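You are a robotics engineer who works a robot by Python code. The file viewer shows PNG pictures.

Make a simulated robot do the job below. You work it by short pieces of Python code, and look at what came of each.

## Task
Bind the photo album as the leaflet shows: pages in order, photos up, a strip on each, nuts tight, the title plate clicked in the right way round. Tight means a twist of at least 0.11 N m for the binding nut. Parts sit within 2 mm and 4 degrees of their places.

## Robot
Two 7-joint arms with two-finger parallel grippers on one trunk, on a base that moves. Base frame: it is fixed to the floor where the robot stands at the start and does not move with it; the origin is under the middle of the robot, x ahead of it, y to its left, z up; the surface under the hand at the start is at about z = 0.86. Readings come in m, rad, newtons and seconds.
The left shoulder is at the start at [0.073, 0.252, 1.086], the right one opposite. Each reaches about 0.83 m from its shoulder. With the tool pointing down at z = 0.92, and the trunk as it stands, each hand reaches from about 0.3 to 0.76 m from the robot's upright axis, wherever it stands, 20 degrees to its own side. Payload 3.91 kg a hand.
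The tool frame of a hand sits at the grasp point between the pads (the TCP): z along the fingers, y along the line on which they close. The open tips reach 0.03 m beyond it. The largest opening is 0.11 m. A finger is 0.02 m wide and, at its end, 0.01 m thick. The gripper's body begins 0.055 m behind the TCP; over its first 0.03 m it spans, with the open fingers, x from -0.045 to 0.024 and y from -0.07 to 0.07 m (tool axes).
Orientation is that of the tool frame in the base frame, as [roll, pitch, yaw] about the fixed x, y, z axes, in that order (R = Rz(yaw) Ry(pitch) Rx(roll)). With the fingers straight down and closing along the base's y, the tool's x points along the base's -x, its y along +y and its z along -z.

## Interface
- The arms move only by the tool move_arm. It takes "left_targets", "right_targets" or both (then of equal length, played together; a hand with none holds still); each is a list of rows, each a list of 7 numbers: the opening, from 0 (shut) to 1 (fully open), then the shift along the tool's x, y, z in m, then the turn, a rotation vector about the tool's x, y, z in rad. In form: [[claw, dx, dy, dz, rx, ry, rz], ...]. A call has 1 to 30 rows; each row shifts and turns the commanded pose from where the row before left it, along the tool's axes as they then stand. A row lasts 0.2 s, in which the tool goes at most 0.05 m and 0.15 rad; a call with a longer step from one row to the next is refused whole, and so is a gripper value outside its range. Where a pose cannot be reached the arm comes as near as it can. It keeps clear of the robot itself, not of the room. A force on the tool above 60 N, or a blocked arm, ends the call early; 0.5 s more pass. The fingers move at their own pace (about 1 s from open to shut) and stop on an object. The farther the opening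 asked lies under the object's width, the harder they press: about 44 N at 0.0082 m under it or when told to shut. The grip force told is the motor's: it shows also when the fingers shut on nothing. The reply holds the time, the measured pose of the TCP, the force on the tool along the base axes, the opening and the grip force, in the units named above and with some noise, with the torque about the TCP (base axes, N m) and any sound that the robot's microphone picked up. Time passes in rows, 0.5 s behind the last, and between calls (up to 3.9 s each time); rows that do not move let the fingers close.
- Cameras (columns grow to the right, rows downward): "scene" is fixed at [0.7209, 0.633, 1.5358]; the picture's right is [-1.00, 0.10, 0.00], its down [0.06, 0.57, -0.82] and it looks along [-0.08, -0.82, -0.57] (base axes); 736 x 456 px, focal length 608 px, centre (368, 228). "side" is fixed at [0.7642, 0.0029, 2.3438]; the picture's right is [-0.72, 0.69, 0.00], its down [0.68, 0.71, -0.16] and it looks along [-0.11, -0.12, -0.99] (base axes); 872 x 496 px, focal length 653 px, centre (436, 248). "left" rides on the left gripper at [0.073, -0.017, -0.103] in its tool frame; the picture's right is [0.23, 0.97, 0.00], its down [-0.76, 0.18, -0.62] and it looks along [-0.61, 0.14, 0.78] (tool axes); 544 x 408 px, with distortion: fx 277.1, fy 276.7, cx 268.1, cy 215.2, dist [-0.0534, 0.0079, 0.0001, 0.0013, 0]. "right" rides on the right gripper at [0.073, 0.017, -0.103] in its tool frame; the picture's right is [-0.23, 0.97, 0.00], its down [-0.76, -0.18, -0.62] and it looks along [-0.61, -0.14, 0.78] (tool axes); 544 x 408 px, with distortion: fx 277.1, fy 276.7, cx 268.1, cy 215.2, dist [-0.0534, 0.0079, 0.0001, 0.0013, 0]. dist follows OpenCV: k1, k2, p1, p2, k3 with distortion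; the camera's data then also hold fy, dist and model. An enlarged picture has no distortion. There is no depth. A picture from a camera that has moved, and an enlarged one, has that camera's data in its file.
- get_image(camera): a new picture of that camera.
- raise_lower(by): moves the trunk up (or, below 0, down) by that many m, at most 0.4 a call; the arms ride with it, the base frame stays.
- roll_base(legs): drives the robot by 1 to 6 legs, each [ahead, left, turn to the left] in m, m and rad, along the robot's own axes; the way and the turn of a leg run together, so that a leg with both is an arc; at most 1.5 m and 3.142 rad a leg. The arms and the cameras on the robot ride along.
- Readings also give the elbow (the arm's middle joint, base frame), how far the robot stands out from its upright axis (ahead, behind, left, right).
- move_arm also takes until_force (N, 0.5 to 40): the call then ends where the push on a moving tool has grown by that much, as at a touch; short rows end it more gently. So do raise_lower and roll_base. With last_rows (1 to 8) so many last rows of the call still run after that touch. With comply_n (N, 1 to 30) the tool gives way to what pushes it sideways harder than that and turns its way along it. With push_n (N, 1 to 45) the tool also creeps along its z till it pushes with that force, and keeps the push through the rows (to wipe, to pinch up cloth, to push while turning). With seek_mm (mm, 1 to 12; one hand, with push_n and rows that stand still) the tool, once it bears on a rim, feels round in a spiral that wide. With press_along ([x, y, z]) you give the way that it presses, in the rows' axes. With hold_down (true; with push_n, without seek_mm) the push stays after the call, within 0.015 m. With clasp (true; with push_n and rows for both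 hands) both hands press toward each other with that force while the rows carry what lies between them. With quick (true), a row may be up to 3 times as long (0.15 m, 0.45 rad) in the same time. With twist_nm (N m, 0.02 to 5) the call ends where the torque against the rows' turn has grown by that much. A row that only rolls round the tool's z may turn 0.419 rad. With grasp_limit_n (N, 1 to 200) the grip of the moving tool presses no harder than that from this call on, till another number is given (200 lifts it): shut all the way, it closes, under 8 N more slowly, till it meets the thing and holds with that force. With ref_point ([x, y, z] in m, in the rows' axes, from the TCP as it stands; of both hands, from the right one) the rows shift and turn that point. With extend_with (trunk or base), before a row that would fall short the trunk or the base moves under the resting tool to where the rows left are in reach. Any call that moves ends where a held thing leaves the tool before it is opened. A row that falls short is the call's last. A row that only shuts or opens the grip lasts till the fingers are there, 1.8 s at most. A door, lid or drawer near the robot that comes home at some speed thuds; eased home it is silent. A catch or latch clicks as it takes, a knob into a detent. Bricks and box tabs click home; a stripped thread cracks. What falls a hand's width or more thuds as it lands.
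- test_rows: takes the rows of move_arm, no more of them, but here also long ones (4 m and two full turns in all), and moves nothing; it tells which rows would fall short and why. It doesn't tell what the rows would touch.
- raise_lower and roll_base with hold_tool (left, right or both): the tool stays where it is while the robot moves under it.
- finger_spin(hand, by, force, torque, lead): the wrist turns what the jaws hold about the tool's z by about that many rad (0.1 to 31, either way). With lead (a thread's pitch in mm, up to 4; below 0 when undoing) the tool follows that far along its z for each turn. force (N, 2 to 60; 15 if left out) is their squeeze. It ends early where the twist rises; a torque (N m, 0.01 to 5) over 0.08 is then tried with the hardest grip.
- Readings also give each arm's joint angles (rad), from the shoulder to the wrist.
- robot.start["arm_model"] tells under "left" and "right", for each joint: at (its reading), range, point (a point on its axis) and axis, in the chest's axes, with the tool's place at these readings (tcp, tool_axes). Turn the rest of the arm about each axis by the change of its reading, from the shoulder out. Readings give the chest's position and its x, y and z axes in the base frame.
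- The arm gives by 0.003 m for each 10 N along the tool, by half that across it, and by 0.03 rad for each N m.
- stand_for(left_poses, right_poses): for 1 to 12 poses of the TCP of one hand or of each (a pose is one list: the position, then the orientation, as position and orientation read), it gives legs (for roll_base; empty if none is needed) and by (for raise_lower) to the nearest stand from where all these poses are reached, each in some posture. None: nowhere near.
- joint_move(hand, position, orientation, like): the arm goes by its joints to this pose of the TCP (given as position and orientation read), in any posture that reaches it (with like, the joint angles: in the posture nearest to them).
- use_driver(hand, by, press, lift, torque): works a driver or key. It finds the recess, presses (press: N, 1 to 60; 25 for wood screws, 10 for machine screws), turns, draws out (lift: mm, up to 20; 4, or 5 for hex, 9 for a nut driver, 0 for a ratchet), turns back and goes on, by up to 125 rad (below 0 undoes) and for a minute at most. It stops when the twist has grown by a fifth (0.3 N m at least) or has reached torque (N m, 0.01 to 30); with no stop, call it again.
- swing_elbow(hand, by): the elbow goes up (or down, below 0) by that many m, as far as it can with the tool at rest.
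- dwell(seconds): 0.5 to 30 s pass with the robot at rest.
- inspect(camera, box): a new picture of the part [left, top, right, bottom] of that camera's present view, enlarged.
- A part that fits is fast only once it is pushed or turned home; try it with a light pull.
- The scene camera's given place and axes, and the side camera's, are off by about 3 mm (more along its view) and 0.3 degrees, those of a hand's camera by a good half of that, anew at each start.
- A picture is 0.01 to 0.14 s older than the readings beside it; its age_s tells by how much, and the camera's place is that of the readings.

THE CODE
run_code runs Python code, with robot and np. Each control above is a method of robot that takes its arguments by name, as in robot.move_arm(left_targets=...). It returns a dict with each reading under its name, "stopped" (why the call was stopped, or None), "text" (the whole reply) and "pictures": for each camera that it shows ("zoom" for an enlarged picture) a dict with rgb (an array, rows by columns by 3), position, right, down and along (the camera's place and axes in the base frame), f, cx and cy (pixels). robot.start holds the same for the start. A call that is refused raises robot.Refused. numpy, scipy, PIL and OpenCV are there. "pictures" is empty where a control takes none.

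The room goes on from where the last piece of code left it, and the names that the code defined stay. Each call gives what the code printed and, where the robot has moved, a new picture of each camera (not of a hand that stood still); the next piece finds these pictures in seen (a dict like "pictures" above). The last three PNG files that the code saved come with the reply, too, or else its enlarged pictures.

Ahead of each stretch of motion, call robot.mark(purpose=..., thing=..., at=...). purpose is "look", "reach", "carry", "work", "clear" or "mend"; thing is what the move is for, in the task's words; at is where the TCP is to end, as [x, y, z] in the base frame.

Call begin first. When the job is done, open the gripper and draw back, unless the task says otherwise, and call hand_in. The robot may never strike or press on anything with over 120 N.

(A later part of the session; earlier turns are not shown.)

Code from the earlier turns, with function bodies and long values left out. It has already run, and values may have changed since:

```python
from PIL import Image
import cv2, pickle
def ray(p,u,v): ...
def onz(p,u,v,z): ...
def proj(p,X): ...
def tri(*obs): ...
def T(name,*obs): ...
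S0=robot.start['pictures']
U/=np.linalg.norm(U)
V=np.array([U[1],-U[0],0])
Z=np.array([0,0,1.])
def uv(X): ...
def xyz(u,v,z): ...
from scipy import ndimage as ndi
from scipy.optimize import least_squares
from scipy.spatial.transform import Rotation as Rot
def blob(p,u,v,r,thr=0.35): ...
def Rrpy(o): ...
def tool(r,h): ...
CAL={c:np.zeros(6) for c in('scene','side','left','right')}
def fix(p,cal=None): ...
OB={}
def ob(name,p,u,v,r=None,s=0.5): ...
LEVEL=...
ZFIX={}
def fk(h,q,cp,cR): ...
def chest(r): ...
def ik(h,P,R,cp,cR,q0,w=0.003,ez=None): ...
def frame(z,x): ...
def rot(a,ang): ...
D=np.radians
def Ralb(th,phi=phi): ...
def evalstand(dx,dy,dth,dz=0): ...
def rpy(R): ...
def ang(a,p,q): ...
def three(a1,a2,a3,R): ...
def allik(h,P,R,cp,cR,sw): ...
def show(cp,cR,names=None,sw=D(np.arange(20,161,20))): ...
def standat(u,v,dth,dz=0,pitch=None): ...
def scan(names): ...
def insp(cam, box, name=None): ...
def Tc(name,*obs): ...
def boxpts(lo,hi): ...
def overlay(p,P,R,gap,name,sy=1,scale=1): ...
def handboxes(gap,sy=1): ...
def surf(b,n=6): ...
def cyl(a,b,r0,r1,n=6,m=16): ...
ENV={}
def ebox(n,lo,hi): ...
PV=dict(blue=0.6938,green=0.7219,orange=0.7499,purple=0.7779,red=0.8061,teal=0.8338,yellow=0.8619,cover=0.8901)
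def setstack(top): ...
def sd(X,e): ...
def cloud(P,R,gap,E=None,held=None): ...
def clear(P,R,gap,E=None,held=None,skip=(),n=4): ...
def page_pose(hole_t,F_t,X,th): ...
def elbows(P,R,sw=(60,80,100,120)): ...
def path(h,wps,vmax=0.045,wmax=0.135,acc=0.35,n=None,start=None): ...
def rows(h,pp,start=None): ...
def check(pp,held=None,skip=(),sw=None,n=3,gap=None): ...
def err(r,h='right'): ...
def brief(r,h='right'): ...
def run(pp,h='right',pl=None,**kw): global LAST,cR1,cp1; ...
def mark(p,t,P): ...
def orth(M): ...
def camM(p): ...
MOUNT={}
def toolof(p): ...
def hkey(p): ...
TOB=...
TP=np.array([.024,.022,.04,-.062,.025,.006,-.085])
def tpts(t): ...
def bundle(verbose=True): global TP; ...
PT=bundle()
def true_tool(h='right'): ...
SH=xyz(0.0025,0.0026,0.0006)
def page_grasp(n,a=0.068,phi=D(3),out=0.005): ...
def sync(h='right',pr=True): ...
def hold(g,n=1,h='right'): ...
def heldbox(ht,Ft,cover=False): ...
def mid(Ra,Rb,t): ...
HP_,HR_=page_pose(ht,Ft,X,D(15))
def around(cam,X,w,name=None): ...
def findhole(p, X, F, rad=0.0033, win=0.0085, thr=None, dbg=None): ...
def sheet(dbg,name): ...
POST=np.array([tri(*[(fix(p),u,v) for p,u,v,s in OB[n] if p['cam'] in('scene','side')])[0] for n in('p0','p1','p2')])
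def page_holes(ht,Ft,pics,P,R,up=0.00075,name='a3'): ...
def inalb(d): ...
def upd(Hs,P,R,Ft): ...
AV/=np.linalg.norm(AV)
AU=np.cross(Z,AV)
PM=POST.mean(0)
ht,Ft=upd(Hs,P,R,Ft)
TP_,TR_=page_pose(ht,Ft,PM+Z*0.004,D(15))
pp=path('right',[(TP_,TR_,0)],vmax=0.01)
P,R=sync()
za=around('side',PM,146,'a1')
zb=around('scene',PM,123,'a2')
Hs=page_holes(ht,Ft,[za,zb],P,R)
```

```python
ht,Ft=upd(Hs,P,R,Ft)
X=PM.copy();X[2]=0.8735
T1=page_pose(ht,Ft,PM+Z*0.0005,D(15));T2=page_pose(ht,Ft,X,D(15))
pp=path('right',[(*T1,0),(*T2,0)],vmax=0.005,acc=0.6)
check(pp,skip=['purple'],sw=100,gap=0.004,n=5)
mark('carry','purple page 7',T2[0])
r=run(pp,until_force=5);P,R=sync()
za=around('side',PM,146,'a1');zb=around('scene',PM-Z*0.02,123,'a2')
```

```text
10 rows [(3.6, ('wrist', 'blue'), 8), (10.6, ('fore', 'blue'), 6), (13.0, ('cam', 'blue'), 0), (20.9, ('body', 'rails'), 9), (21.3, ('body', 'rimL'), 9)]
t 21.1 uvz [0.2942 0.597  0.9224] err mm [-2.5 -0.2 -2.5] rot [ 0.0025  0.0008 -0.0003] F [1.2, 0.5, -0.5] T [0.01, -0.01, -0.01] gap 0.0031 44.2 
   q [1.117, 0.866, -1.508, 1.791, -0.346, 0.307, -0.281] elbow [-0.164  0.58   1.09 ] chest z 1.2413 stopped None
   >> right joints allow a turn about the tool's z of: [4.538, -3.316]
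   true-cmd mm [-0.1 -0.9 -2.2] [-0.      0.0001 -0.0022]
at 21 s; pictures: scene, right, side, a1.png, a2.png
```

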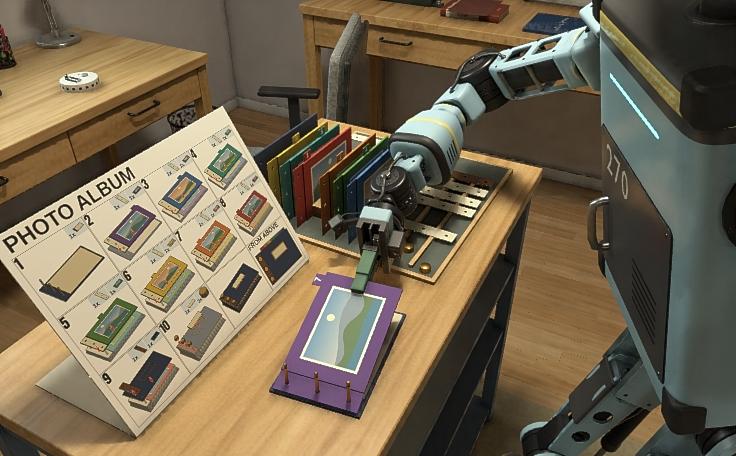

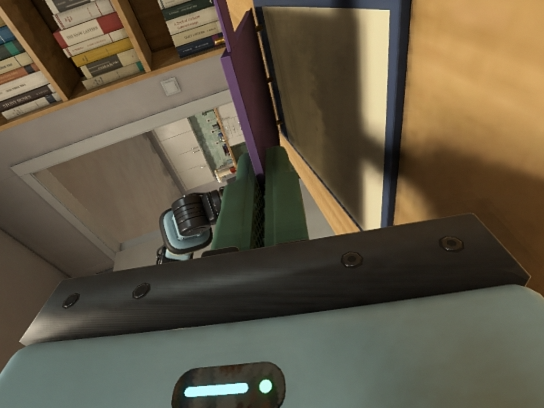

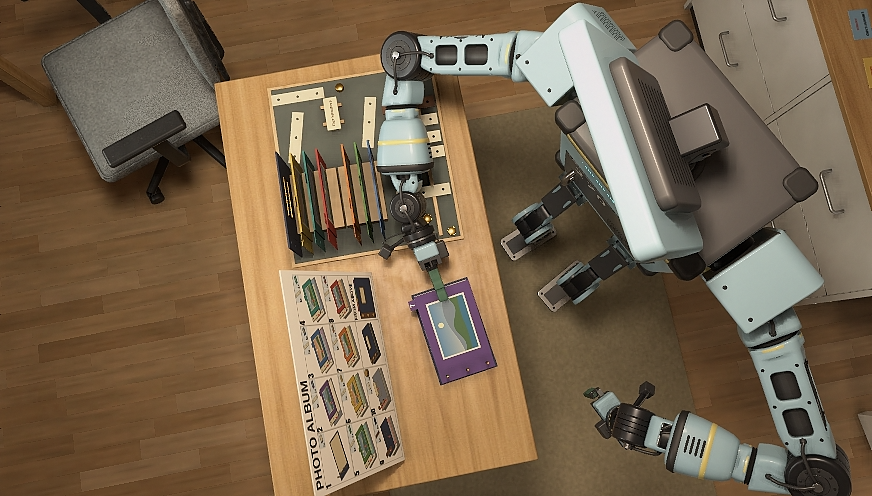

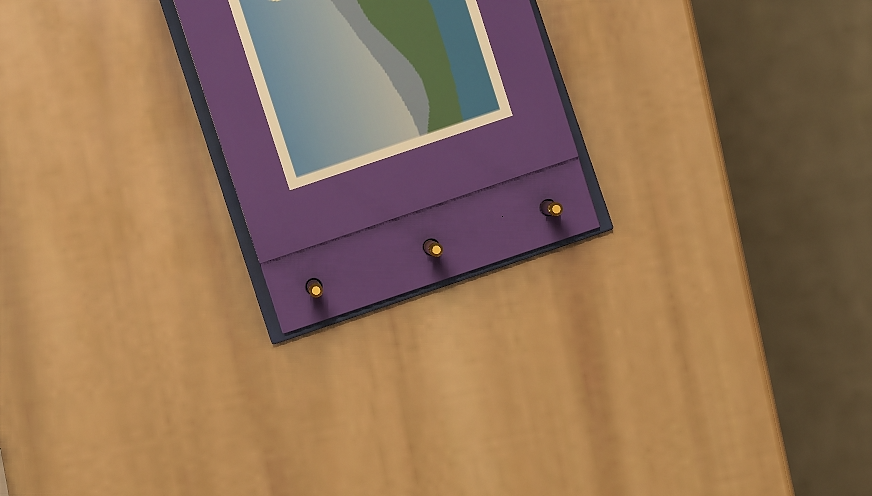

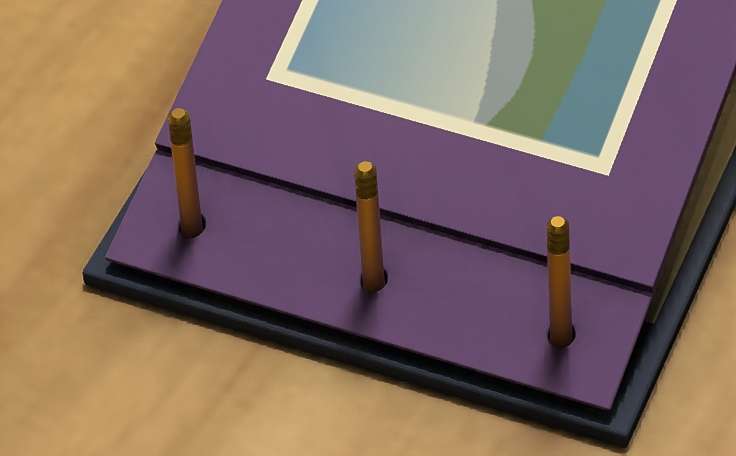

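```python
def release_wps(P,R,top,back=0.026,gmax=0.10):
    # opening lowers the page on the lower finger; then the hand tips about that finger's tip and draws back
    g=0.004
    while g<gmax and (P+R@np.array([0,(g+0.001)/2+0.01,0.03]))[2]>top+0.004 : g+=0.001
    tip=np.array([0,g/2,0.03]);T0=P+R@tip
    def at(dT,dth):
        R2=rot(AV,-D(dth))@R
        if R2[2,2]>R[2,2]:R2=rot(AV,D(dth))@R
        return (T0+dT-R2@tip,R2,g)
    return g,at
g,at=release_wps(P,R,0.866);print(g)
def strip_grasp(n,off=0.0):
    c=PT[n+'_1'].copy();d=PT[n+'_0']-c;d[2]=0;d/=np.linalg.norm(d)
    if d@V<0:d=-d
    return c-d*off,frame(-Z,d)
c,SR=strip_grasp('s4')
SP=c+Z*(0.03+0.012)
wps=[at(-AU*0.004,10),at(-AU*0.016,22),at(-AU*0.027+Z*0.006,32),at(-AU*0.036+Z*0.05,48),(xyz(0.05,0.59,0.99),mid(at(0*Z,48)[1],SR,0.85),0.045),(SP+Z*0.02+U*0.008,SR,0.033),(SP,SR,0.033)]
pp=hold(g,3)+path('right',wps,vmax=0.04,start=(P,R,g))
for sw in(80,92,105):check(pp,skip=['purple'],sw=sw,n=8)
print(robot.test_rows(right_targets=rows('right',pp))['text'])
```

```text
0.07300000000000005
23 rows [(4.5, ('f1', 'album'), 0), (7.1, ('f1b', 'album'), 0), (9.3, ('f1', 'table'), 0), (10.7, ('f1b', 'table'), 0), (11.2, ('wrist', 'blue'), 4), (11.4, ('f1', 'br'), 22), (12.7, ('cam', 'blue'), 0), (12.9, ('f1', 's4'), 22)]
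23 rows [(4.5, ('f1', 'album'), 0), (7.1, ('f1b', 'album'), 0), (8.2, ('wrist', 'blue'), 0), (9.3, ('f1', 'table'), 0), (10.7, ('f1b', 'table'), 0), (11.4, ('f1', 'br'), 22), (12.7, ('cam', 'blue'), 0), (12.9, ('f1', 's4'), 22)]
23 rows [(4.5, ('f1', 'album'), 0), (5.0, ('wrist', 'blue'), 0), (7.1, ('f1b', 'album'), 0), (9.3, ('f1', 'table'), 0), (10.7, ('f1b', 'table'), 0), (10.7, ('fore', 'blue'), 0), (11.4, ('f1', 'br'), 22), (12.9, ('f1', 's4'), 22)]
every row is in reach
at 21 s; pictures: scene, side
```

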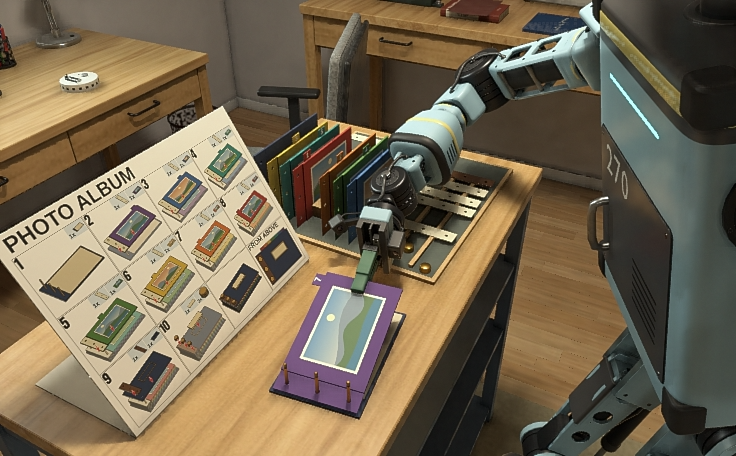

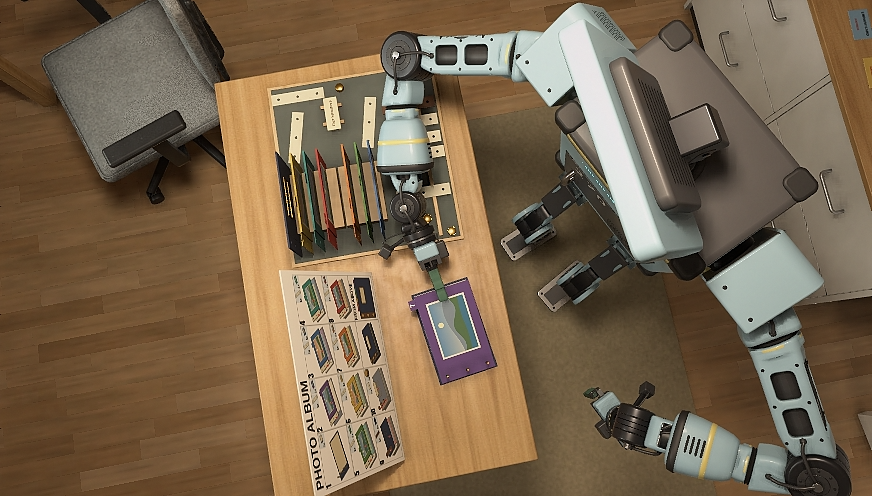

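```python
wps=[at(-AU*0.004+Z*0.001,10),at(-AU*0.016+Z*0.002,22),at(-AU*0.028+Z*0.007,32),at(-AU*0.038+Z*0.05,48),(xyz(0.05,0.59,0.99),mid(at(0*Z,48)[1],SR,0.85),0.045),(SP+Z*0.02+U*0.008,SR,0.033),(SP,SR,0.033)]
pp=hold(g,3)+path('right',wps,vmax=0.04,start=(P,R,g))
mark('clear','purple page 7',pp[10][0])
r=run(pp);P,R=sync();del ENV['purple'];setstack(0.8705)
za=around('side',PM-AU*0.09,200,'a1');zb=around('scene',PM-Z*0.02,123,'a2');zc=around('right',c,200,'a3')
```

```text
t 27.6 uvz [-0.1031  0.5953  0.9231] err mm [-0.5  1.4  1.2] rot [ 0.005  -0.0006  0.0029] F [0.4, -0.2, -0.5] T [0.01, 0.0, -0.01] gap 0.0332 0.0 
   q [1.97, 1.714, -2.189, 2.278, -1.885, 1.258, 1.072] elbow [-0.341  0.434  1.213] chest z 1.2427 stopped None
   >> right joints allow a turn about the tool's z of: [1.92, -4.014]
   true-cmd mm [0.2 1.4 1.9] [ 0.0061 -0.0018  0.0044]
at 28 s; pictures: scene, right, side, a1.png, a2.png, a3.png
```

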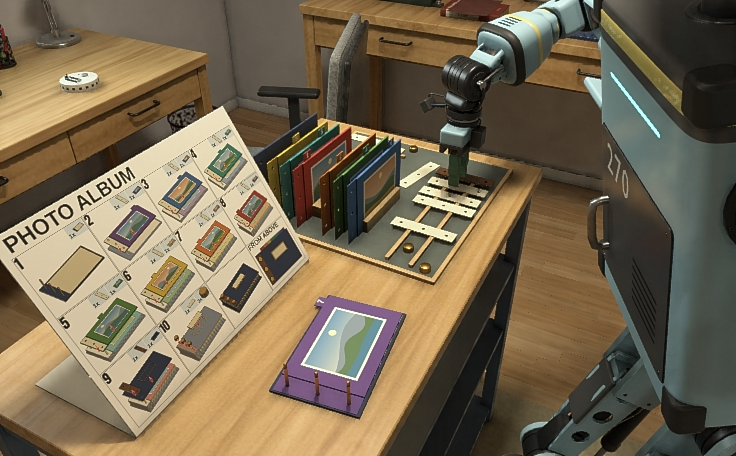

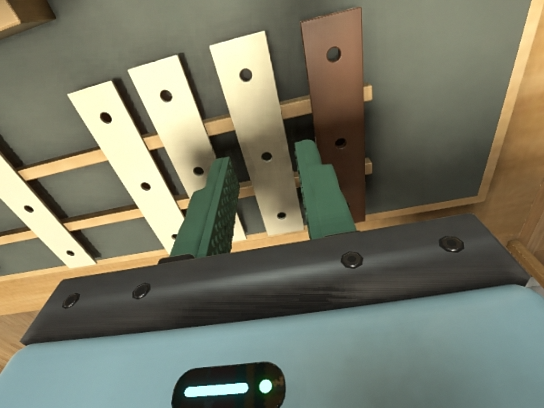

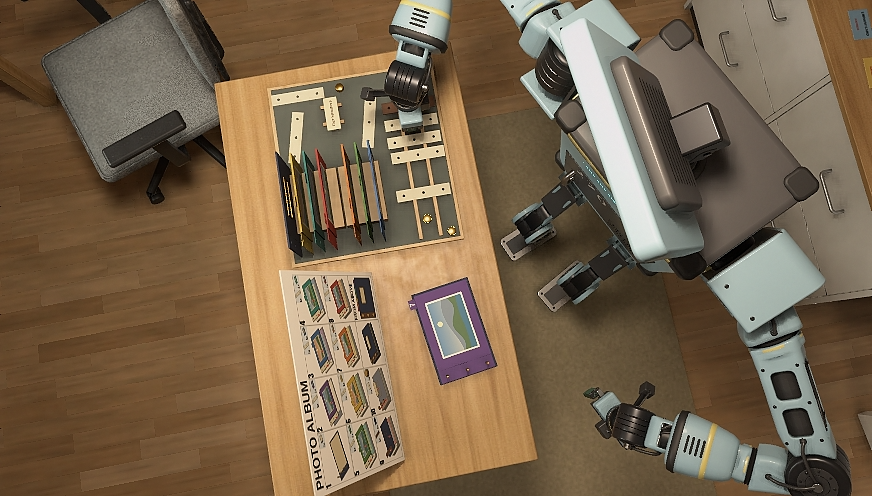

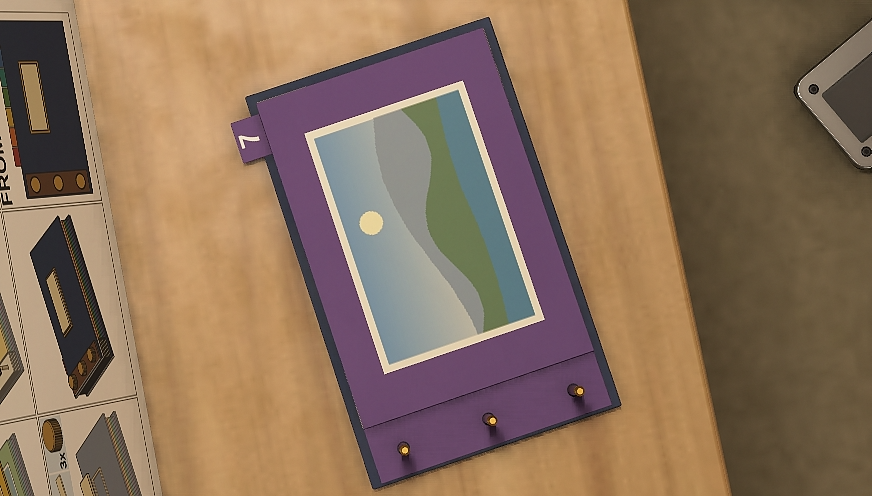

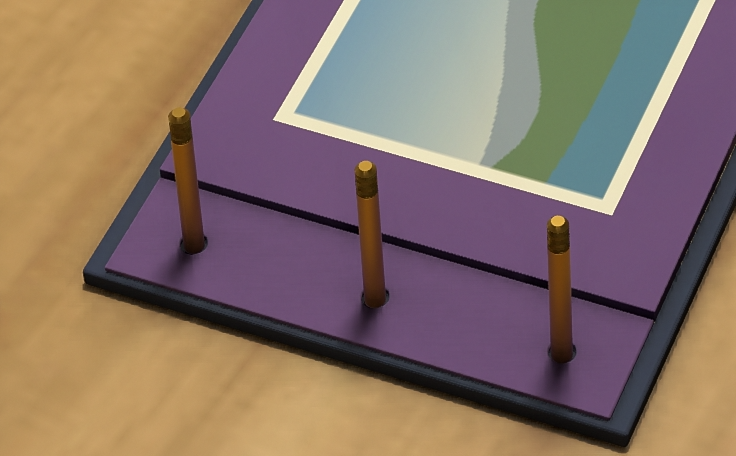

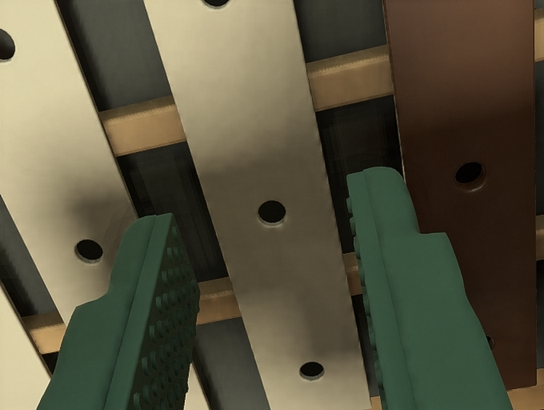

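```python
r5=insp('right',[70,30,390,250],'a1')
F0=np.stack([U,V],1);dbg=[];new=[]
for n in('s4_0','s4_1','s4_2','s3_0','s3_1','s2_0','s2_1','br_0','br_1'):
    f=findhole(r5,PT[n],F0,dbg=dbg);print(n,np.round(f,5),np.round(uv(onz(fix(r5),f[0],f[1],PT[n][2])-PT[n])*1000,2));new.append((n,f))
sheet(dbg,'a2')
```

```text
s4_0 [302.8346 102.9984   0.0031   0.      48.    ] [ 0.19 -1.04  0.  ]
s4_1 [337.4766 240.2716   0.0034   0.0001  48.    ] [ 0.23 -1.56  0.  ]
s4_2 [361.7804 335.9944   0.0032   0.      16.    ] [ 0.17 -1.6   0.  ]
s3_0 [170.3637 136.9073   0.0032   0.      48.    ] [ 0.33 -1.18  0.  ]
Traceback (most recent call last):
  File "code39", line 5, in <module>
    f=findhole(r5,PT[n],F0,dbg=dbg);print(n,np.round(f,5),np.round(uv(onz(fix(r5),f[0],f[1],PT[n][2])-PT[n])*1000,2));new.append((n,f))
                                            ~~~~~~~~^^^^^
TypeError: unsupported operand type(s) for *: 'NoneType' and 'float'
at 28 s; pictures: a1.png
```

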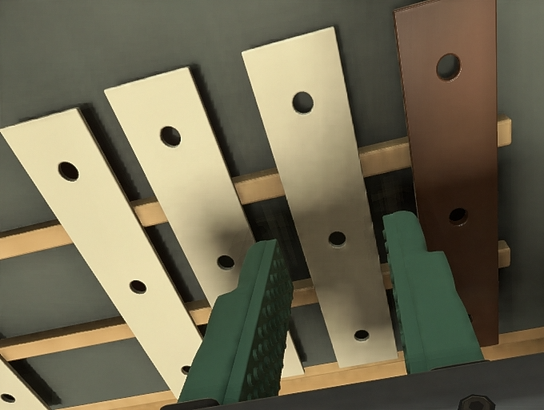

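```python
dbg=[];new=[]
for n,a in(('s4_0',(302.8,102.5)),('s4_1',(337,239)),('s4_2',(361.5,335.5)),('s3_0',(170.3,136.5)),('s2_0',(68.5,171.5)),('s2_1',(137.5,287)),('br_0',(448,67))):
    X=onz(fix(r5),*a,PT[n][2]);f=findhole(r5,X,F0,win=0.0065,dbg=dbg,thr=14)
    if f:print(n,np.round(f,5),np.round(uv(onz(fix(r5),f[0],f[1],PT[n][2])-PT[n])*1000,2));new.append((n,f))
sheet(dbg,'a2')
sc5=around('scene',P,123);overlay(sc5,P,R,0.0332,'a1.png');Image.fromarray(sc5['rgb']).save('a3.png')
```

```text
s4_0 [302.6269 103.0791   0.0032   0.0001  39.    ] [ 0.26 -1.05  0.  ]
s4_1 [337.5012 240.2714   0.0034   0.0001  48.    ] [ 0.22 -1.56  0.  ]
s3_0 [170.3731 136.9441   0.0032   0.      48.    ] [ 0.33 -1.19  0.  ]
s2_0 [ 68.4412 171.6317   0.0032   0.      48.    ] [ 0.39 -1.21  0.  ]
s2_1 [138.0577 287.0938   0.0033   0.0001  48.    ] [ 0.33 -1.33  0.  ]
br_0 [448.297   67.4143   0.0034   0.      48.    ] [ 0.33 -1.12  0.  ]
at 28 s; pictures: a2.png, a1.png, a3.png
```

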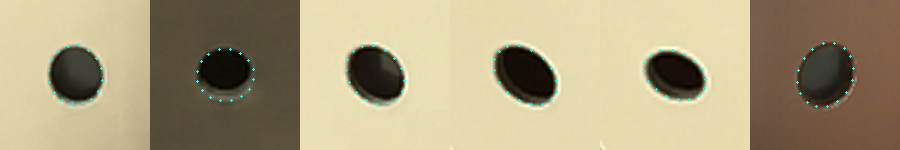

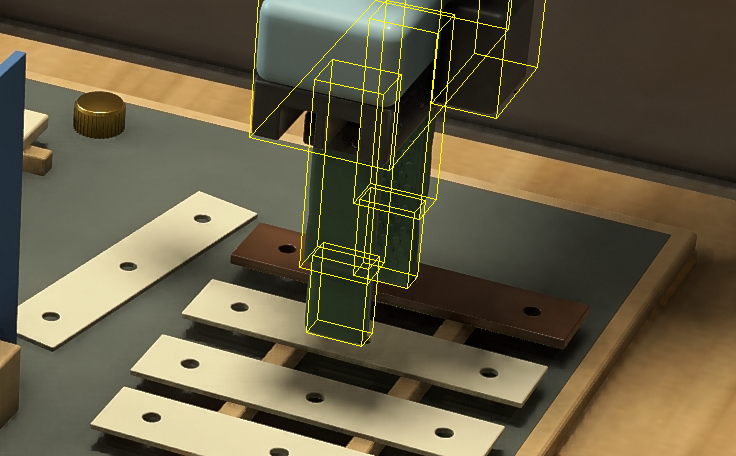

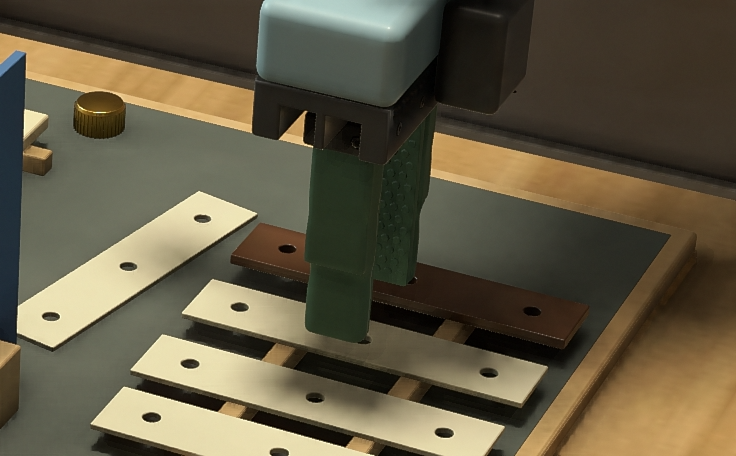

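```python
for n,f in new: OB[n].append((r5,f[0],f[1],1.0 if n!='s4_1' else 2.0))
PT=bundle()
def reshift():
    global SH
    ns=['green','orange','purple','red','teal','yellow']
    S2=np.mean([PT['top_'+n]-xyz(-0.0393,PV[n],0.994) for n in ns],0)+Z*0.0003
    for k in list(ENV): ENV[k]=(ENV[k][0]+S2-SH,)+ENV[k][1:]
    SH=S2;print('SH',uv(SH))
reshift()
def findtip(p,X,win=0.004):
    q=fix(p);c=proj(q,X);s=np.linalg.norm(proj(q,X+AV*0.001)-c);Rr=int(win*1000*s)
    x0,y0=int(c[0])-Rr,int(c[1])-Rr;pt=p['rgb'][y0:y0+2*Rr+1,x0:x0+2*Rr+1].astype(float)
    b=pt[...,0]+pt[...,1]-1.0*pt[...,2];sm=ndi.gaussian_filter(b,0.6*s)-ndi.gaussian_filter(b,1.8*s)
    yy,xx=np.mgrid[:b.shape[0],:b.shape[1]];d=np.hypot(xx+x0+.5-c[0],yy+y0+.5-c[1]);sm[d>(win*1000-1.5)*s]=-1e9
    i,j=np.unravel_index(sm.argmax(),sm.shape);d=np.hypot(xx-j,yy-i)
    top=np.median(b[d<0.7*s]);rim=np.median(b[(d>1.7*s)&(d<2.2*s)])
    m=(b>0.6*top+0.4*rim)&(d<2.0*s);l,n=ndi.label(m);m=l==l[i,j]
    return xx[m].mean()+x0+.5,yy[m].mean()+y0+.5,2*np.sqrt(m.sum()/np.pi)/s
def posts(pics=None,name=None):
    global POST,PM,AV,AU
    pics=pics or [around('side',PM,146),around('scene',PM-Z*0.01,123)];out=[];dbg=[]
    for X in POST:
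        f=[findtip(p,X) for p in pics];Y,e=tri(*[(fix(p),a[0],a[1]) for p,a in zip(pics,f)]);out.append(Y)
        print('  post',uv(Y),'moved',inalb(Y-X),'d',[round(a[2],1) for a in f],'miss',round(e[0]*1000,2))
        dbg+=[(p,Y,F0,0.0014) for p in pics]
    if name:sheet(dbg,name)
    POST=np.array(out);AV=POST[0]-POST[2];AV[2]=0;AV/=np.linalg.norm(AV);AU=np.cross(Z,AV);PM=POST.mean(0)
posts(name='a1')
```

```text
rms 0.4023477854104128 1.9182744559115779
{'scene': array([-0.0023,  0.003 , -0.003 , -0.0031, -0.0011,  0.0014]), 'side': array([-0.0006,  0.0021, -0.0063, -0.0018,  0.0029,  0.0009]), 'left': array([-0.0007,  0.0006, -0.0024, -0.0004, -0.0014, -0.0013]), 'right': array([ 0.0012,  0.0032, -0.0014,  0.    ,  0.0022, -0.0018])} [ 0.0232  0.0253  0.0461 -0.0648  0.0242  0.0064 -0.089 ]
s1_1 [0.0695 0.5934 0.8803] [0.3 0.3 0.5]
s2_1 [-0.0221  0.591   0.8803] [0.3 0.3 0.5]
s3_1 [-0.0596  0.5936  0.8803] [0.3 0.3 0.5]
s4_1 [-0.1026  0.5936  0.8803] [0.3 0.3 0.5]
br_1 [-0.1457  0.5936  0.882 ] [0.3 0.3 0.5]
s5_1 [-0.1227  0.6913  0.8722] [0.3 0.3 0.5]
s6_1 [-0.2143  0.8489  0.8722] [0.4 0.5 0.5]
p0 [0.489  0.6114 0.9112] [0.6 0.5 0.7]
p1 [0.4822 0.566  0.9112] [0.5 0.5 0.7]
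p2 [0.4755 0.5204 0.9112] [0.5 0.5 0.7]
pa0 [0.3024 0.6564 0.8662] [0.5 0.5 0.7]
pa1 [0.2833 0.5328 0.8662] [0.5 0.4 0.7]
pa2 [0.4576 0.5064 0.8662] [0.6 0.5 0.7]
pa3 [0.4763 0.6298 0.8662] [0.6 0.5 0.7]
top_blue [-0.0364  0.6966  0.9947] [0.5 0.9 0.4]
top_green [-0.0369  0.7244  0.9947] [0.4 0.4 0.4]
top_orange [-0.0369  0.7525  0.9947] [0.4 0.4 0.4]
top_purple [-0.0369  0.7803  0.9947] [0.4 0.4 0.4]
top_red [-0.037   0.8084  0.9947] [0.4 0.4 0.4]
top_teal [-0.0368  0.8362  0.9946] [0.4 0.4 0.4]
top_yellow [-0.0369  0.8644  0.9946] [0.4 0.5 0.4]
top_cover [-0.0417  0.8924  1.0043] [0.4 0.5 0.6]
SH [0.0024 0.0025 0.001 ]
  post [0.4891 0.6111 0.912 ] moved [-0.02 -0.65  1.09] d [np.float64(3.1), np.float64(3.2)] miss 0.08
  post [0.4823 0.5656 0.9113] moved [ 0.07 -0.79  0.49] d [np.float64(3.1), np.float64(2.7)] miss 0.07
  post [0.4755 0.52   0.9114] moved [-0.01 -0.76  0.31] d [np.float64(3.0), np.float64(2.7)] miss 0.07
at 28 s; pictures: a1.png
```

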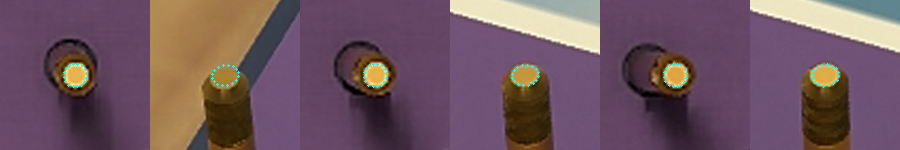

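```python
ZP=0.9113
def posts(p=None,pr=True):
    global POST,PM,AV,AU
    p=p or around('side',PM,146);out=[]
    for X in POST:
        f=findtip(p,X);Y=onz(fix(p),f[0],f[1],ZP);out.append(Y)
        if pr:print('  post moved',inalb(Y-X),'d',round(f[2],1),end='')
    POST=np.array(out);AV=POST[0]-POST[2];AV[2]=0;AV/=np.linalg.norm(AV);AU=np.cross(Z,AV);PM=POST.mean(0);print('\n  PM',uv(PM),'span',np.linalg.norm(POST[0]-POST[2]))
posts()
c,SR=strip_grasp('s4');SP=c+Z*0.025
pp=path('right',[(c+Z*0.034,SR,0.032),(SP,SR,0.032)],vmax=0.006,acc=0.6)
mark('reach','cream strip',SP)
r=run(pp,until_force=6);P,R=sync()
if not r['stopped']:
    r=run(hold(0.0));P,R=sync()
zc=insp('right',[150,30,390,250],'a1');sc=around('scene',P-Z*0.02,123,'a2')
```

```text
post moved [-0.02 -0.08 -0.66] d 3.1  post moved [-0.03 -0.07 -0.04] d 3.1  post moved [-0.03 -0.1  -0.05] d 3.0
  PM [0.4822 0.5655 0.9113] span 0.09210447683382782
t 28.9 uvz [-0.1026  0.593   0.903 ] err mm [-0.  -0.5 -2.3] rot [-0.002   0.0056 -0.0043] F [0.0, -0.3, -0.4] T [-0.04, 0.02, 0.0] gap 0.0316 0.0 
   q [1.932, 1.689, -2.225, 2.262, -1.93, 1.187, 1.103] elbow [-0.342  0.442  1.216] chest z 1.2427 stopped None
   >> right joints allow a turn about the tool's z of: [1.92, -4.014]
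   true-cmd mm [-0.2 -1.1 -0.7] [ 0.      0.0021 -0.0039]
t 29.4 uvz [-0.1025  0.593   0.9031] err mm [ 0.2  0.5 -1.5] rot [-0.002   0.0035 -0.0004] F [-0.6, -0.1, 0.7] T [-0.05, 0.02, 0.04] gap 0.0259 43.6 
   q [1.932, 1.689, -2.225, 2.262, -1.93, 1.187, 1.105] elbow [-0.342  0.442  1.216] chest z 1.2427 stopped None
   >> right joints allow a turn about the tool's z of: [1.92, -4.014]
   true-cmd mm [ 0.1 -0.   0.1] [-0.0001 -0.0001 -0.0002]
at 29 s; pictures: scene, right, side, a1.png, a2.png
```

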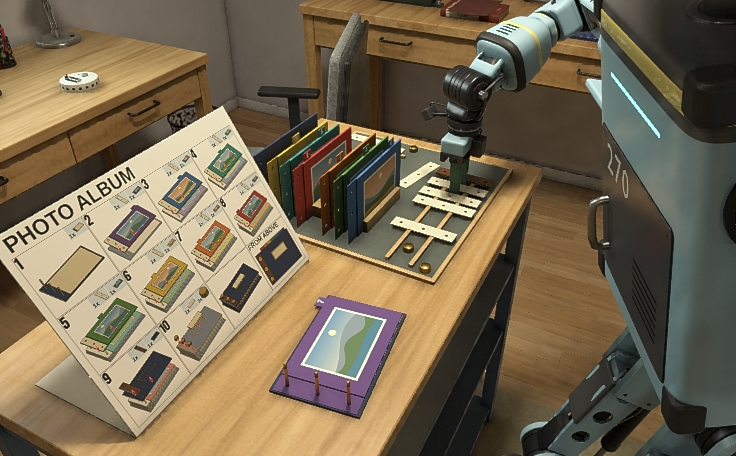

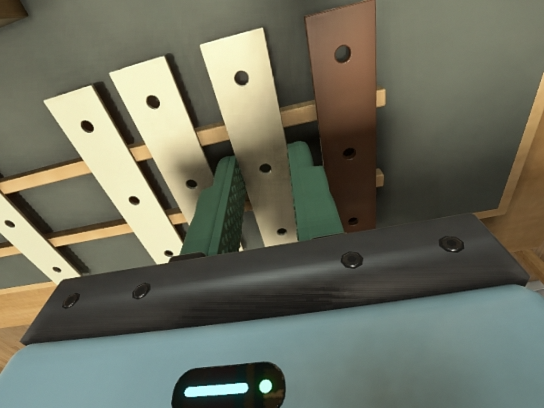

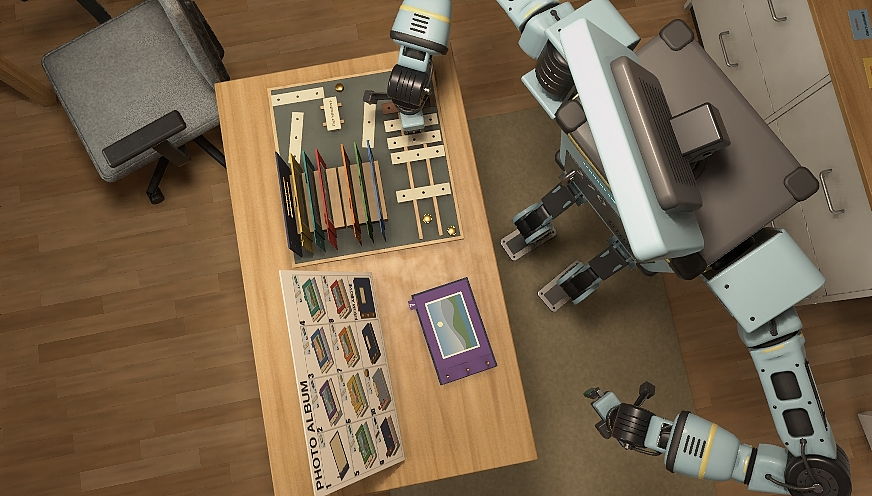

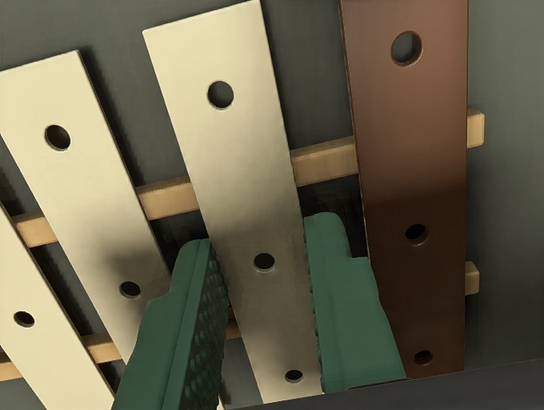

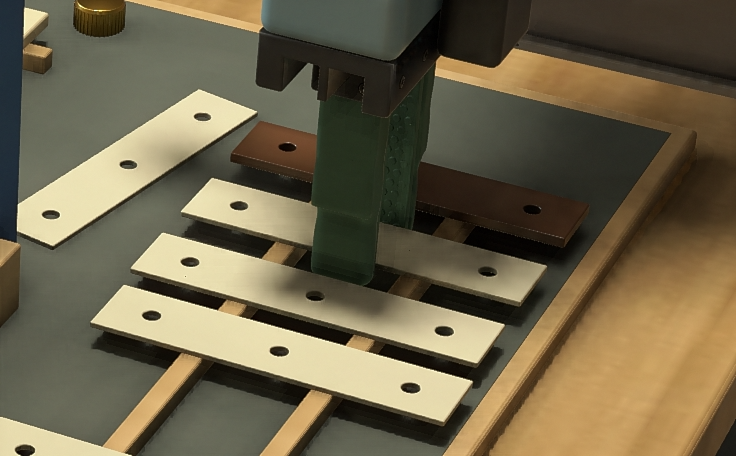

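```python
def strip_in_tool(c,P,R):
    ht=R.T@(c-P);ht[1]=0;zz=R.T@-Z;zz[1]=0
    return ht,frame(zz,[1,0,0])   # axes: along the strip, across, down
def strip_pose(ht,Ft,X,sg=1):
    R=frame(-Z,AV*sg)@Ft.T;return X-R@ht,R
ht,Ft=strip_in_tool(c,P,R);print(ht);del ENV['s4']
SB=ht+boxpts([-.062,-.0135,0],[.062,.0135,.003])@Ft.T
HP_,HR_=strip_pose(ht,Ft,PM+Z*0.010)
wps=[(P+Z*0.025,R,0),(P+Z*0.065+U*0.08,R,0),(HP_+Z*0.03-U*0.07,HR_,0),(HP_,HR_,0)]
pp=path('right',wps,vmax=0.047)
check(pp,held=SB,sw=110,gap=0.026,n=6)
mark('carry','cream strip',HP_)
r=run(pp);P,R=sync()
zc=insp('right',[150,45,390,250],'a1');zb=around('scene',PM,123,'a2')
def strip_holes(ht,Ft,pics,P,R,name='a3',ks=(1,-1)):
    Fw=R@Ft;F=Fw[:,:2];out=[];dbg=[]
    for k in ks:
        X=P+R@ht+Fw[:,0]*0.046*k;ob_=[]
        for p in pics:
            f=findhole(p,X,F,win=0.007,dbg=dbg)
            if f:ob_.append((fix(p),f[0],f[1]));print('    ',p['cam'],'d %.2f res %.2f n %d'%(f[2]*2000,f[3]*1000,f[4]),np.round(uv(onz(fix(p),f[0],f[1],X[2])-X)[:2]*1000,1),end='')
        Y,e=tri(*ob_) if len(ob_)>1 else (onz(*ob_[0],X[2]),[0]);out.append(Y);print('  vs model',np.round(uv(Y-X)*1000,1),'ray miss',np.round(e[0]*1000,2))
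    sheet(dbg,name);return np.array(out)
Hs=strip_holes(ht,Ft,[zc,zb],P,R);print(inalb(Hs-POST[[0,2]]))
```

```text
[0.0011 0.     0.0244]
16 rows [(7.3, ('held', 'posts'), 15), (11.2, ('f1', 'posts'), 15), (11.3, ('f1', 'br'), 0), (11.8, ('f2', 'posts'), 15), (12.6, ('f2', 's3'), 0), (13.4, ('f1', 'rails'), 0)]
t 33.1 uvz [0.4837 0.562  0.9458] err mm [ 1.6 -2.3  0.1] rot [-0.0071  0.0057  0.003 ] F [0.0, -0.5, 0.9] T [0.01, 0.01, 0.01] gap 0.0259 43.9 
   q [1.707, -0.169, -1.789, 1.026, -1.546, 1.347, 1.504] elbow [0.183 0.558 1.199] chest z 1.2422 stopped None
   >> right joints allow a turn about the tool's z of: [1.396, -4.363]
   true-cmd mm [ 1.2 -1.4  0.5] [-0.0039  0.0033  0.0047]
     right d 6.15 res 0.05 n 48 [-0.4 -0. ]     scene d 6.47 res 0.06 n 48 [ 1.2 -0.9]  vs model [-0.1 -0.1 -1.5] ray miss 0.23
     right d 6.42 res 0.06 n 34 [ 0.2 -0.3]     scene d 6.53 res 0.13 n 40 [ 1.2 -0.9]  vs model [ 0.4 -0.7 -0.6] ray miss 0.29
[[ 1.68 -1.23  9.25]
 [ 1.79 -1.58  9.71]]
at 33 s; pictures: scene, right, side, a1.png, a2.png, a3.png
```

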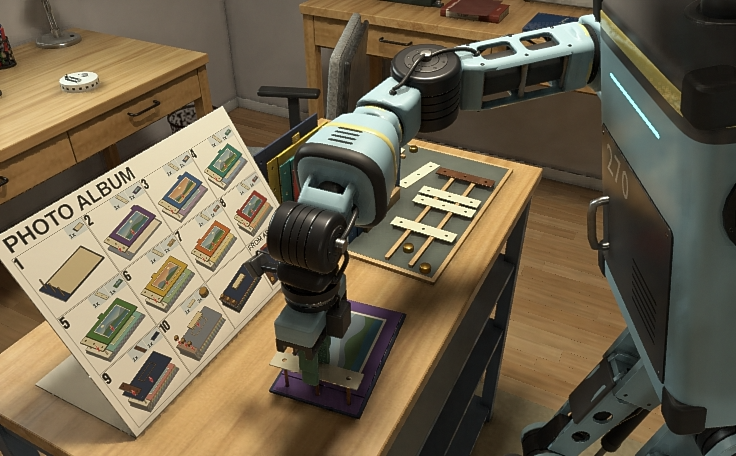

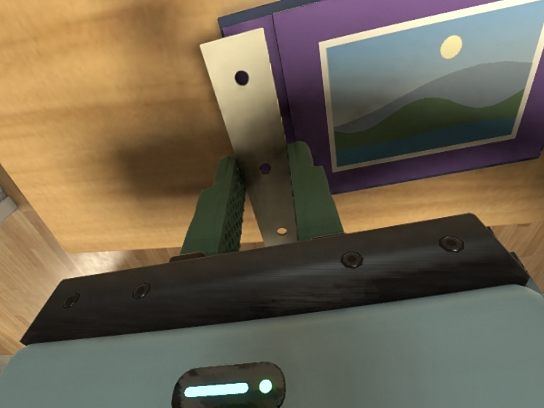

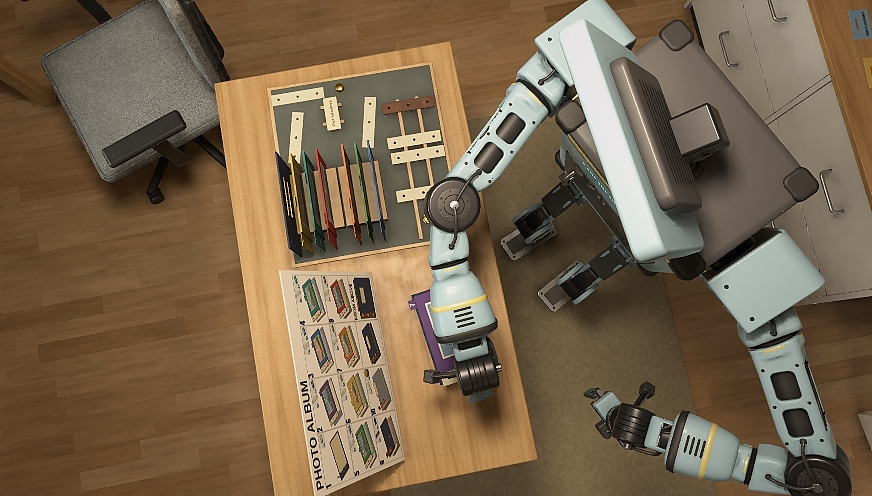

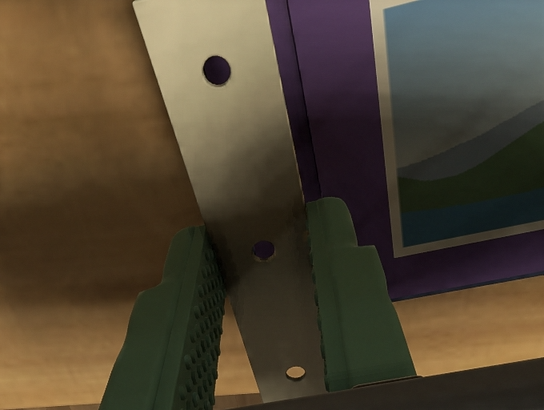

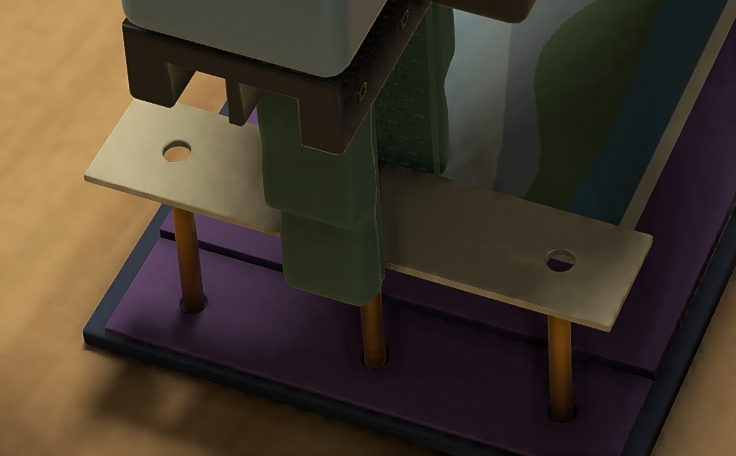

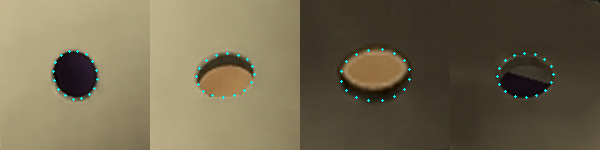

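```python
r6=insp('right',[200,0,400,200],'a1')
def corner(p,u,v,w=6):
    g=cv2.cvtColor(p['rgb'],cv2.COLOR_RGB2GRAY).astype(np.float32);c=np.array([[[u-.5,v-.5]]],np.float32)
    cv2.cornerSubPix(g,c,(w,w),(-1,-1),(3,40,0.01));return float(c[0,0,0]+.5),float(c[0,0,1]+.5)
for a in((384,373),(544,319)):
    s=corner(za,*a,w=4);X=onz(fix(za),*s,0.8707);w=proj(fix(r6),X);h_=corner(r6,*w,w=6)
    Y,e=tri((fix(za),*s),(fix(r6),*h_))
    print(a,np.round(s,1),np.round(w,1),np.round(h_,1),inalb(onz(fix(r6),*h_,0.8707)-X),uv(Y),e)
```

```text
(384, 373) [384.8 374.2] [303.8  99. ] [307.9  93.4] [-1.31  1.08  0.  ] [0.4506 0.6146 0.8722] [0.0008392935891378946, 0.0008392935891378823]
(544, 319) [544.9 319.2] [331.  359.5] [333.3 355.9] [-0.98  1.39  0.  ] [0.437  0.528  0.8688] [0.0006478888955619276, 0.0006478888955619756]
at 33 s; pictures: a1.png
```

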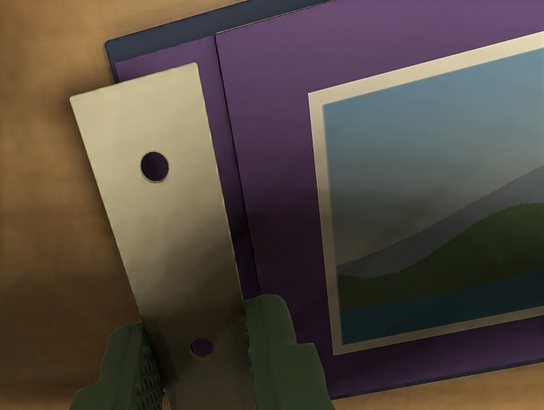

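```python
for i,(a,b) in enumerate((((384.8,374.2),(307.9,93.4)),((544.9,319.2),(333.3,355.9)))):
    OB[f'ph{i}']=[(za,*a,0.6),(r6,*b,1.0)];ZFIX.pop(f'ph{i}',None)
Fw=R@Ft
for i,k in enumerate((1,-1)):
    X=P+R@ht+Fw[:,0]*0.046*k;OB[f'hs{i}']=[(p,*findhole(p,X,Fw[:,:2],win=0.007)[:2],s) for p,s in((zc,1.0),(zb,0.8))]
LEVEL.append(['ph0','ph1'])
import inspect as _i
POSE_SD=np.array([.0001]*3+[.0003]*3)
def bundle(verbose=True):
    global TP
    names=[n for n in OB if len(OB[n])>1]
    cams=['scene','side','left','right']
    X0=[tri(*[(fix(p),u,v) for p,u,v,s in OB[n]])[0] for n in names]
    pics={id(p):p for n in names for p,_,_,_ in OB[n]};pics.update({id(t[1]):t[1] for t in TOB});pics.update({id(t[5]):t[5] for t in TOB})
    hp={hkey(p):toolof(p) for p in pics.values() if p['cam'] in('left','right')};keys=sorted(hp)
    x0=np.concatenate([CAL[c] for c in cams]+[np.zeros(6*len(keys)),TP]+X0);k0=24+6*len(keys)
    MM={i:camM(p) for i,p in pics.items()};HK={i:hkey(p) for i,p in pics.items()}
    def res(x,lab=None):
        cal={c:x[6*i:6*i+6] for i,c in enumerate(cams)};X=dict(zip(names,x[k0+7:].reshape(-1,3)));r=[]
        dR={c:Rot.from_rotvec(cal[c][3:]).as_matrix() for c in cams}
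        HP={k:(hp[k][0]+x[24+6*j:27+6*j],Rot.from_rotvec(x[27+6*j:30+6*j]).as_matrix()@hp[k][1]) for j,k in enumerate(keys)}
        F={}
        for i,p in pics.items():
            c=p['cam']
            if c in MOUNT: P,R=HP[HK[i]];o=P+R@MOUNT[c][0];M=R@MOUNT[c][1]
            else:o=p['position'];M=MM[i]
            F[i]=(o+M@cal[c][:3],M@dR[c])
        def pr(p,Y):
            o,M=F[id(p)];y=(Y-o)@M;return np.array([p['cx']+p['f']*y[0]/y[2],p['cy']+p['f']*y[1]/y[2]])
        for n in names:
            for p,u,v,s in OB[n]:
                e=(pr(p,X[n])-[u,v])/s;r+=list(e)
                if lab is not None and abs(e).max()>1.5:lab.append((n,p['cam'],np.round(e,1)))
        tp=tpts(x[k0:k0+7])
        for n,p,u,v,s,hpic in TOB:
            P,R=HP[HK[id(hpic)]];e=(pr(p,P+R@tp[n])-[u,v])/s;r+=list(e)
            if lab is not None and abs(e).max()>1.5:lab.append((n,p['cam'],np.round(e,1)))
        for c in cams:
            k=1 if c in('scene','side') else 0.55
            r+=list(cal[c]/(k*np.array([.003,.003,.006,.004,.004,.004])))
        for j in range(len(keys)): r+=list(x[24+6*j:30+6*j]/POSE_SD)
        for L in LEVEL:
            zz=np.array([X[n][2] for n in L if n in X]);r+=list((zz-zz.mean())/0.0001)
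        for n in names:
            if n[-2:] in('_0','_2') and n[:-1]+'1' in X: r.append((np.linalg.norm(X[n]-X[n[:-1]+'1'])-0.046)/0.0001)
        r.append((np.linalg.norm(X['hs0']-X['hs1'])-0.092)/0.0002);r.append((X['ph0'][2]-X['pa0'][2]-0.0045)/0.0004)
        for n,(z,s) in ZFIX.items(): r.append((X[n][2]-z)/s)
        return np.array(r)
    o=least_squares(res,x0,x_scale=0.001,loss='soft_l1',f_scale=2)
    for i,c in enumerate(cams): CAL[c]=o.x[6*i:6*i+6]
    TP=o.x[k0:k0+7];PT=dict(zip(names,o.x[k0+7:].reshape(-1,3)))
    lab=[];res(o.x,lab);print(lab)
    for j,k in enumerate(keys):print(k[0],np.round(o.x[24+6*j:30+6*j]*1000,2))
    print('rms',np.sqrt(np.mean(o.fun**2)),np.abs(o.fun).max());print(CAL,TP)
    for n in names:
        if verbose and(n[-2:] not in('_0','_2')): print(n,uv(PT[n]),end='; ')
    return PT
old=dict(CAL);PT=bundle();print();reshift()
ZP=PT['p1'][2]+0.0001
POST=np.array([onz(fix(za),*proj(fix(za,old),X),ZP) for X in POST]);PM=POST.mean(0);print(uv(PM))
posts(za)
Hs=strip_holes(ht,Ft,[zc,zb],P,R);print(inalb(Hs-POST[[0,2]]))
```

```text
[('top_green', 'right', array([-0.8,  1.7])), ('top_orange', 'right', array([-1.8,  1.1])), ('ph0', 'side', array([-1.6, -0.8]))]
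left [ 0.   -0.    0.   -0.04 -0.01  0.  ]
right [ 0.62 -0.16  0.12 -0.59 -0.81  0.86]
right [ 0.   -0.19 -0.04 -0.07  0.02 -0.06]
right [-0.15  0.09 -0.01 -0.   -0.05 -0.03]
right [-0.14  0.1  -0.05  0.9   0.53 -0.68]
right [ 0.03  0.1  -0.    0.05  0.01 -0.  ]
rms 0.6434337978419744 6.184166508631896
{'scene': array([-0.003 ,  0.0024, -0.0024, -0.0032, -0.0005,  0.0012]), 'side': array([-0.0014,  0.0031, -0.006 , -0.001 ,  0.0031,  0.0017]), 'left': array([-0.0013,  0.0008, -0.0024, -0.0005, -0.0018, -0.0014]), 'right': array([ 0.0011,  0.0033, -0.0017, -0.0003,  0.0016, -0.0016])} [ 0.0232  0.0253  0.0461 -0.0651  0.0242  0.0064 -0.0893]
s1_1 [0.0693 0.5936 0.8807]; s2_1 [-0.0223  0.5911  0.8807]; s3_1 [-0.0598  0.5937  0.8807]; s4_1 [-0.1028  0.5936  0.8807]; br_1 [-0.1459  0.5937  0.8824]; s5_1 [-0.1229  0.6914  0.8726]; s6_1 [-0.2147  0.8489  0.8726]; p0 [0.4886 0.6118 0.9115]; p1 [0.4818 0.5664 0.9115]; p2 [0.4751 0.5209 0.9115]; pa0 [0.302  0.6568 0.8664]; pa1 [0.2829 0.5333 0.8664]; pa2 [0.4572 0.5068 0.8664]; pa3 [0.4759 0.6303 0.8664]; top_blue [-0.0367  0.6968  0.9948]; top_green [-0.0371  0.7246  0.9948]; top_orange [-0.0372  0.7527  0.9948]; top_purple [-0.0372  0.7805  0.9948]; top_red [-0.0373  0.8086  0.9947]; top_teal [-0.0372  0.8364  0.9947]; top_yellow [-0.0372  0.8645  0.9947]; top_cover [-0.0421  0.8926  1.0043]; ph0 [0.4503 0.6149 0.8708]; ph1 [0.4372 0.5287 0.8708]; hs0 [0.4907 0.6095 0.9215]; hs1 [0.4771 0.5184 0.9218]; 
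SH [0.0021 0.0026 0.001 ]
[0.4819 0.566  0.9116]
  post moved [-0.03 -0.09  0.  ] d 3.1  post moved [ 0.14 -0.16  0.  ] d 3.1  post moved [-0.03 -0.01 -0.  ] d 3.1
  PM [0.482  0.566  0.9116] span 0.09197062825865422
     right d 6.17 res 0.05 n 48 [-0.3 -0.1]     scene d 6.47 res 0.06 n 48 [ 0.5 -0.3]  vs model [-0.1 -0.1 -0.6] ray miss 0.2
     right d 6.40 res 0.07 n 35 [ 0.3 -0.7]     scene d 6.54 res 0.16 n 39 [ 0.5 -0.3]  vs model [ 0.5 -0.4  0.1] ray miss 0.17
[[ 2.11 -1.59  9.79]
 [ 2.16 -1.86 10.15]]
at 33 s; pictures: a3.png
```

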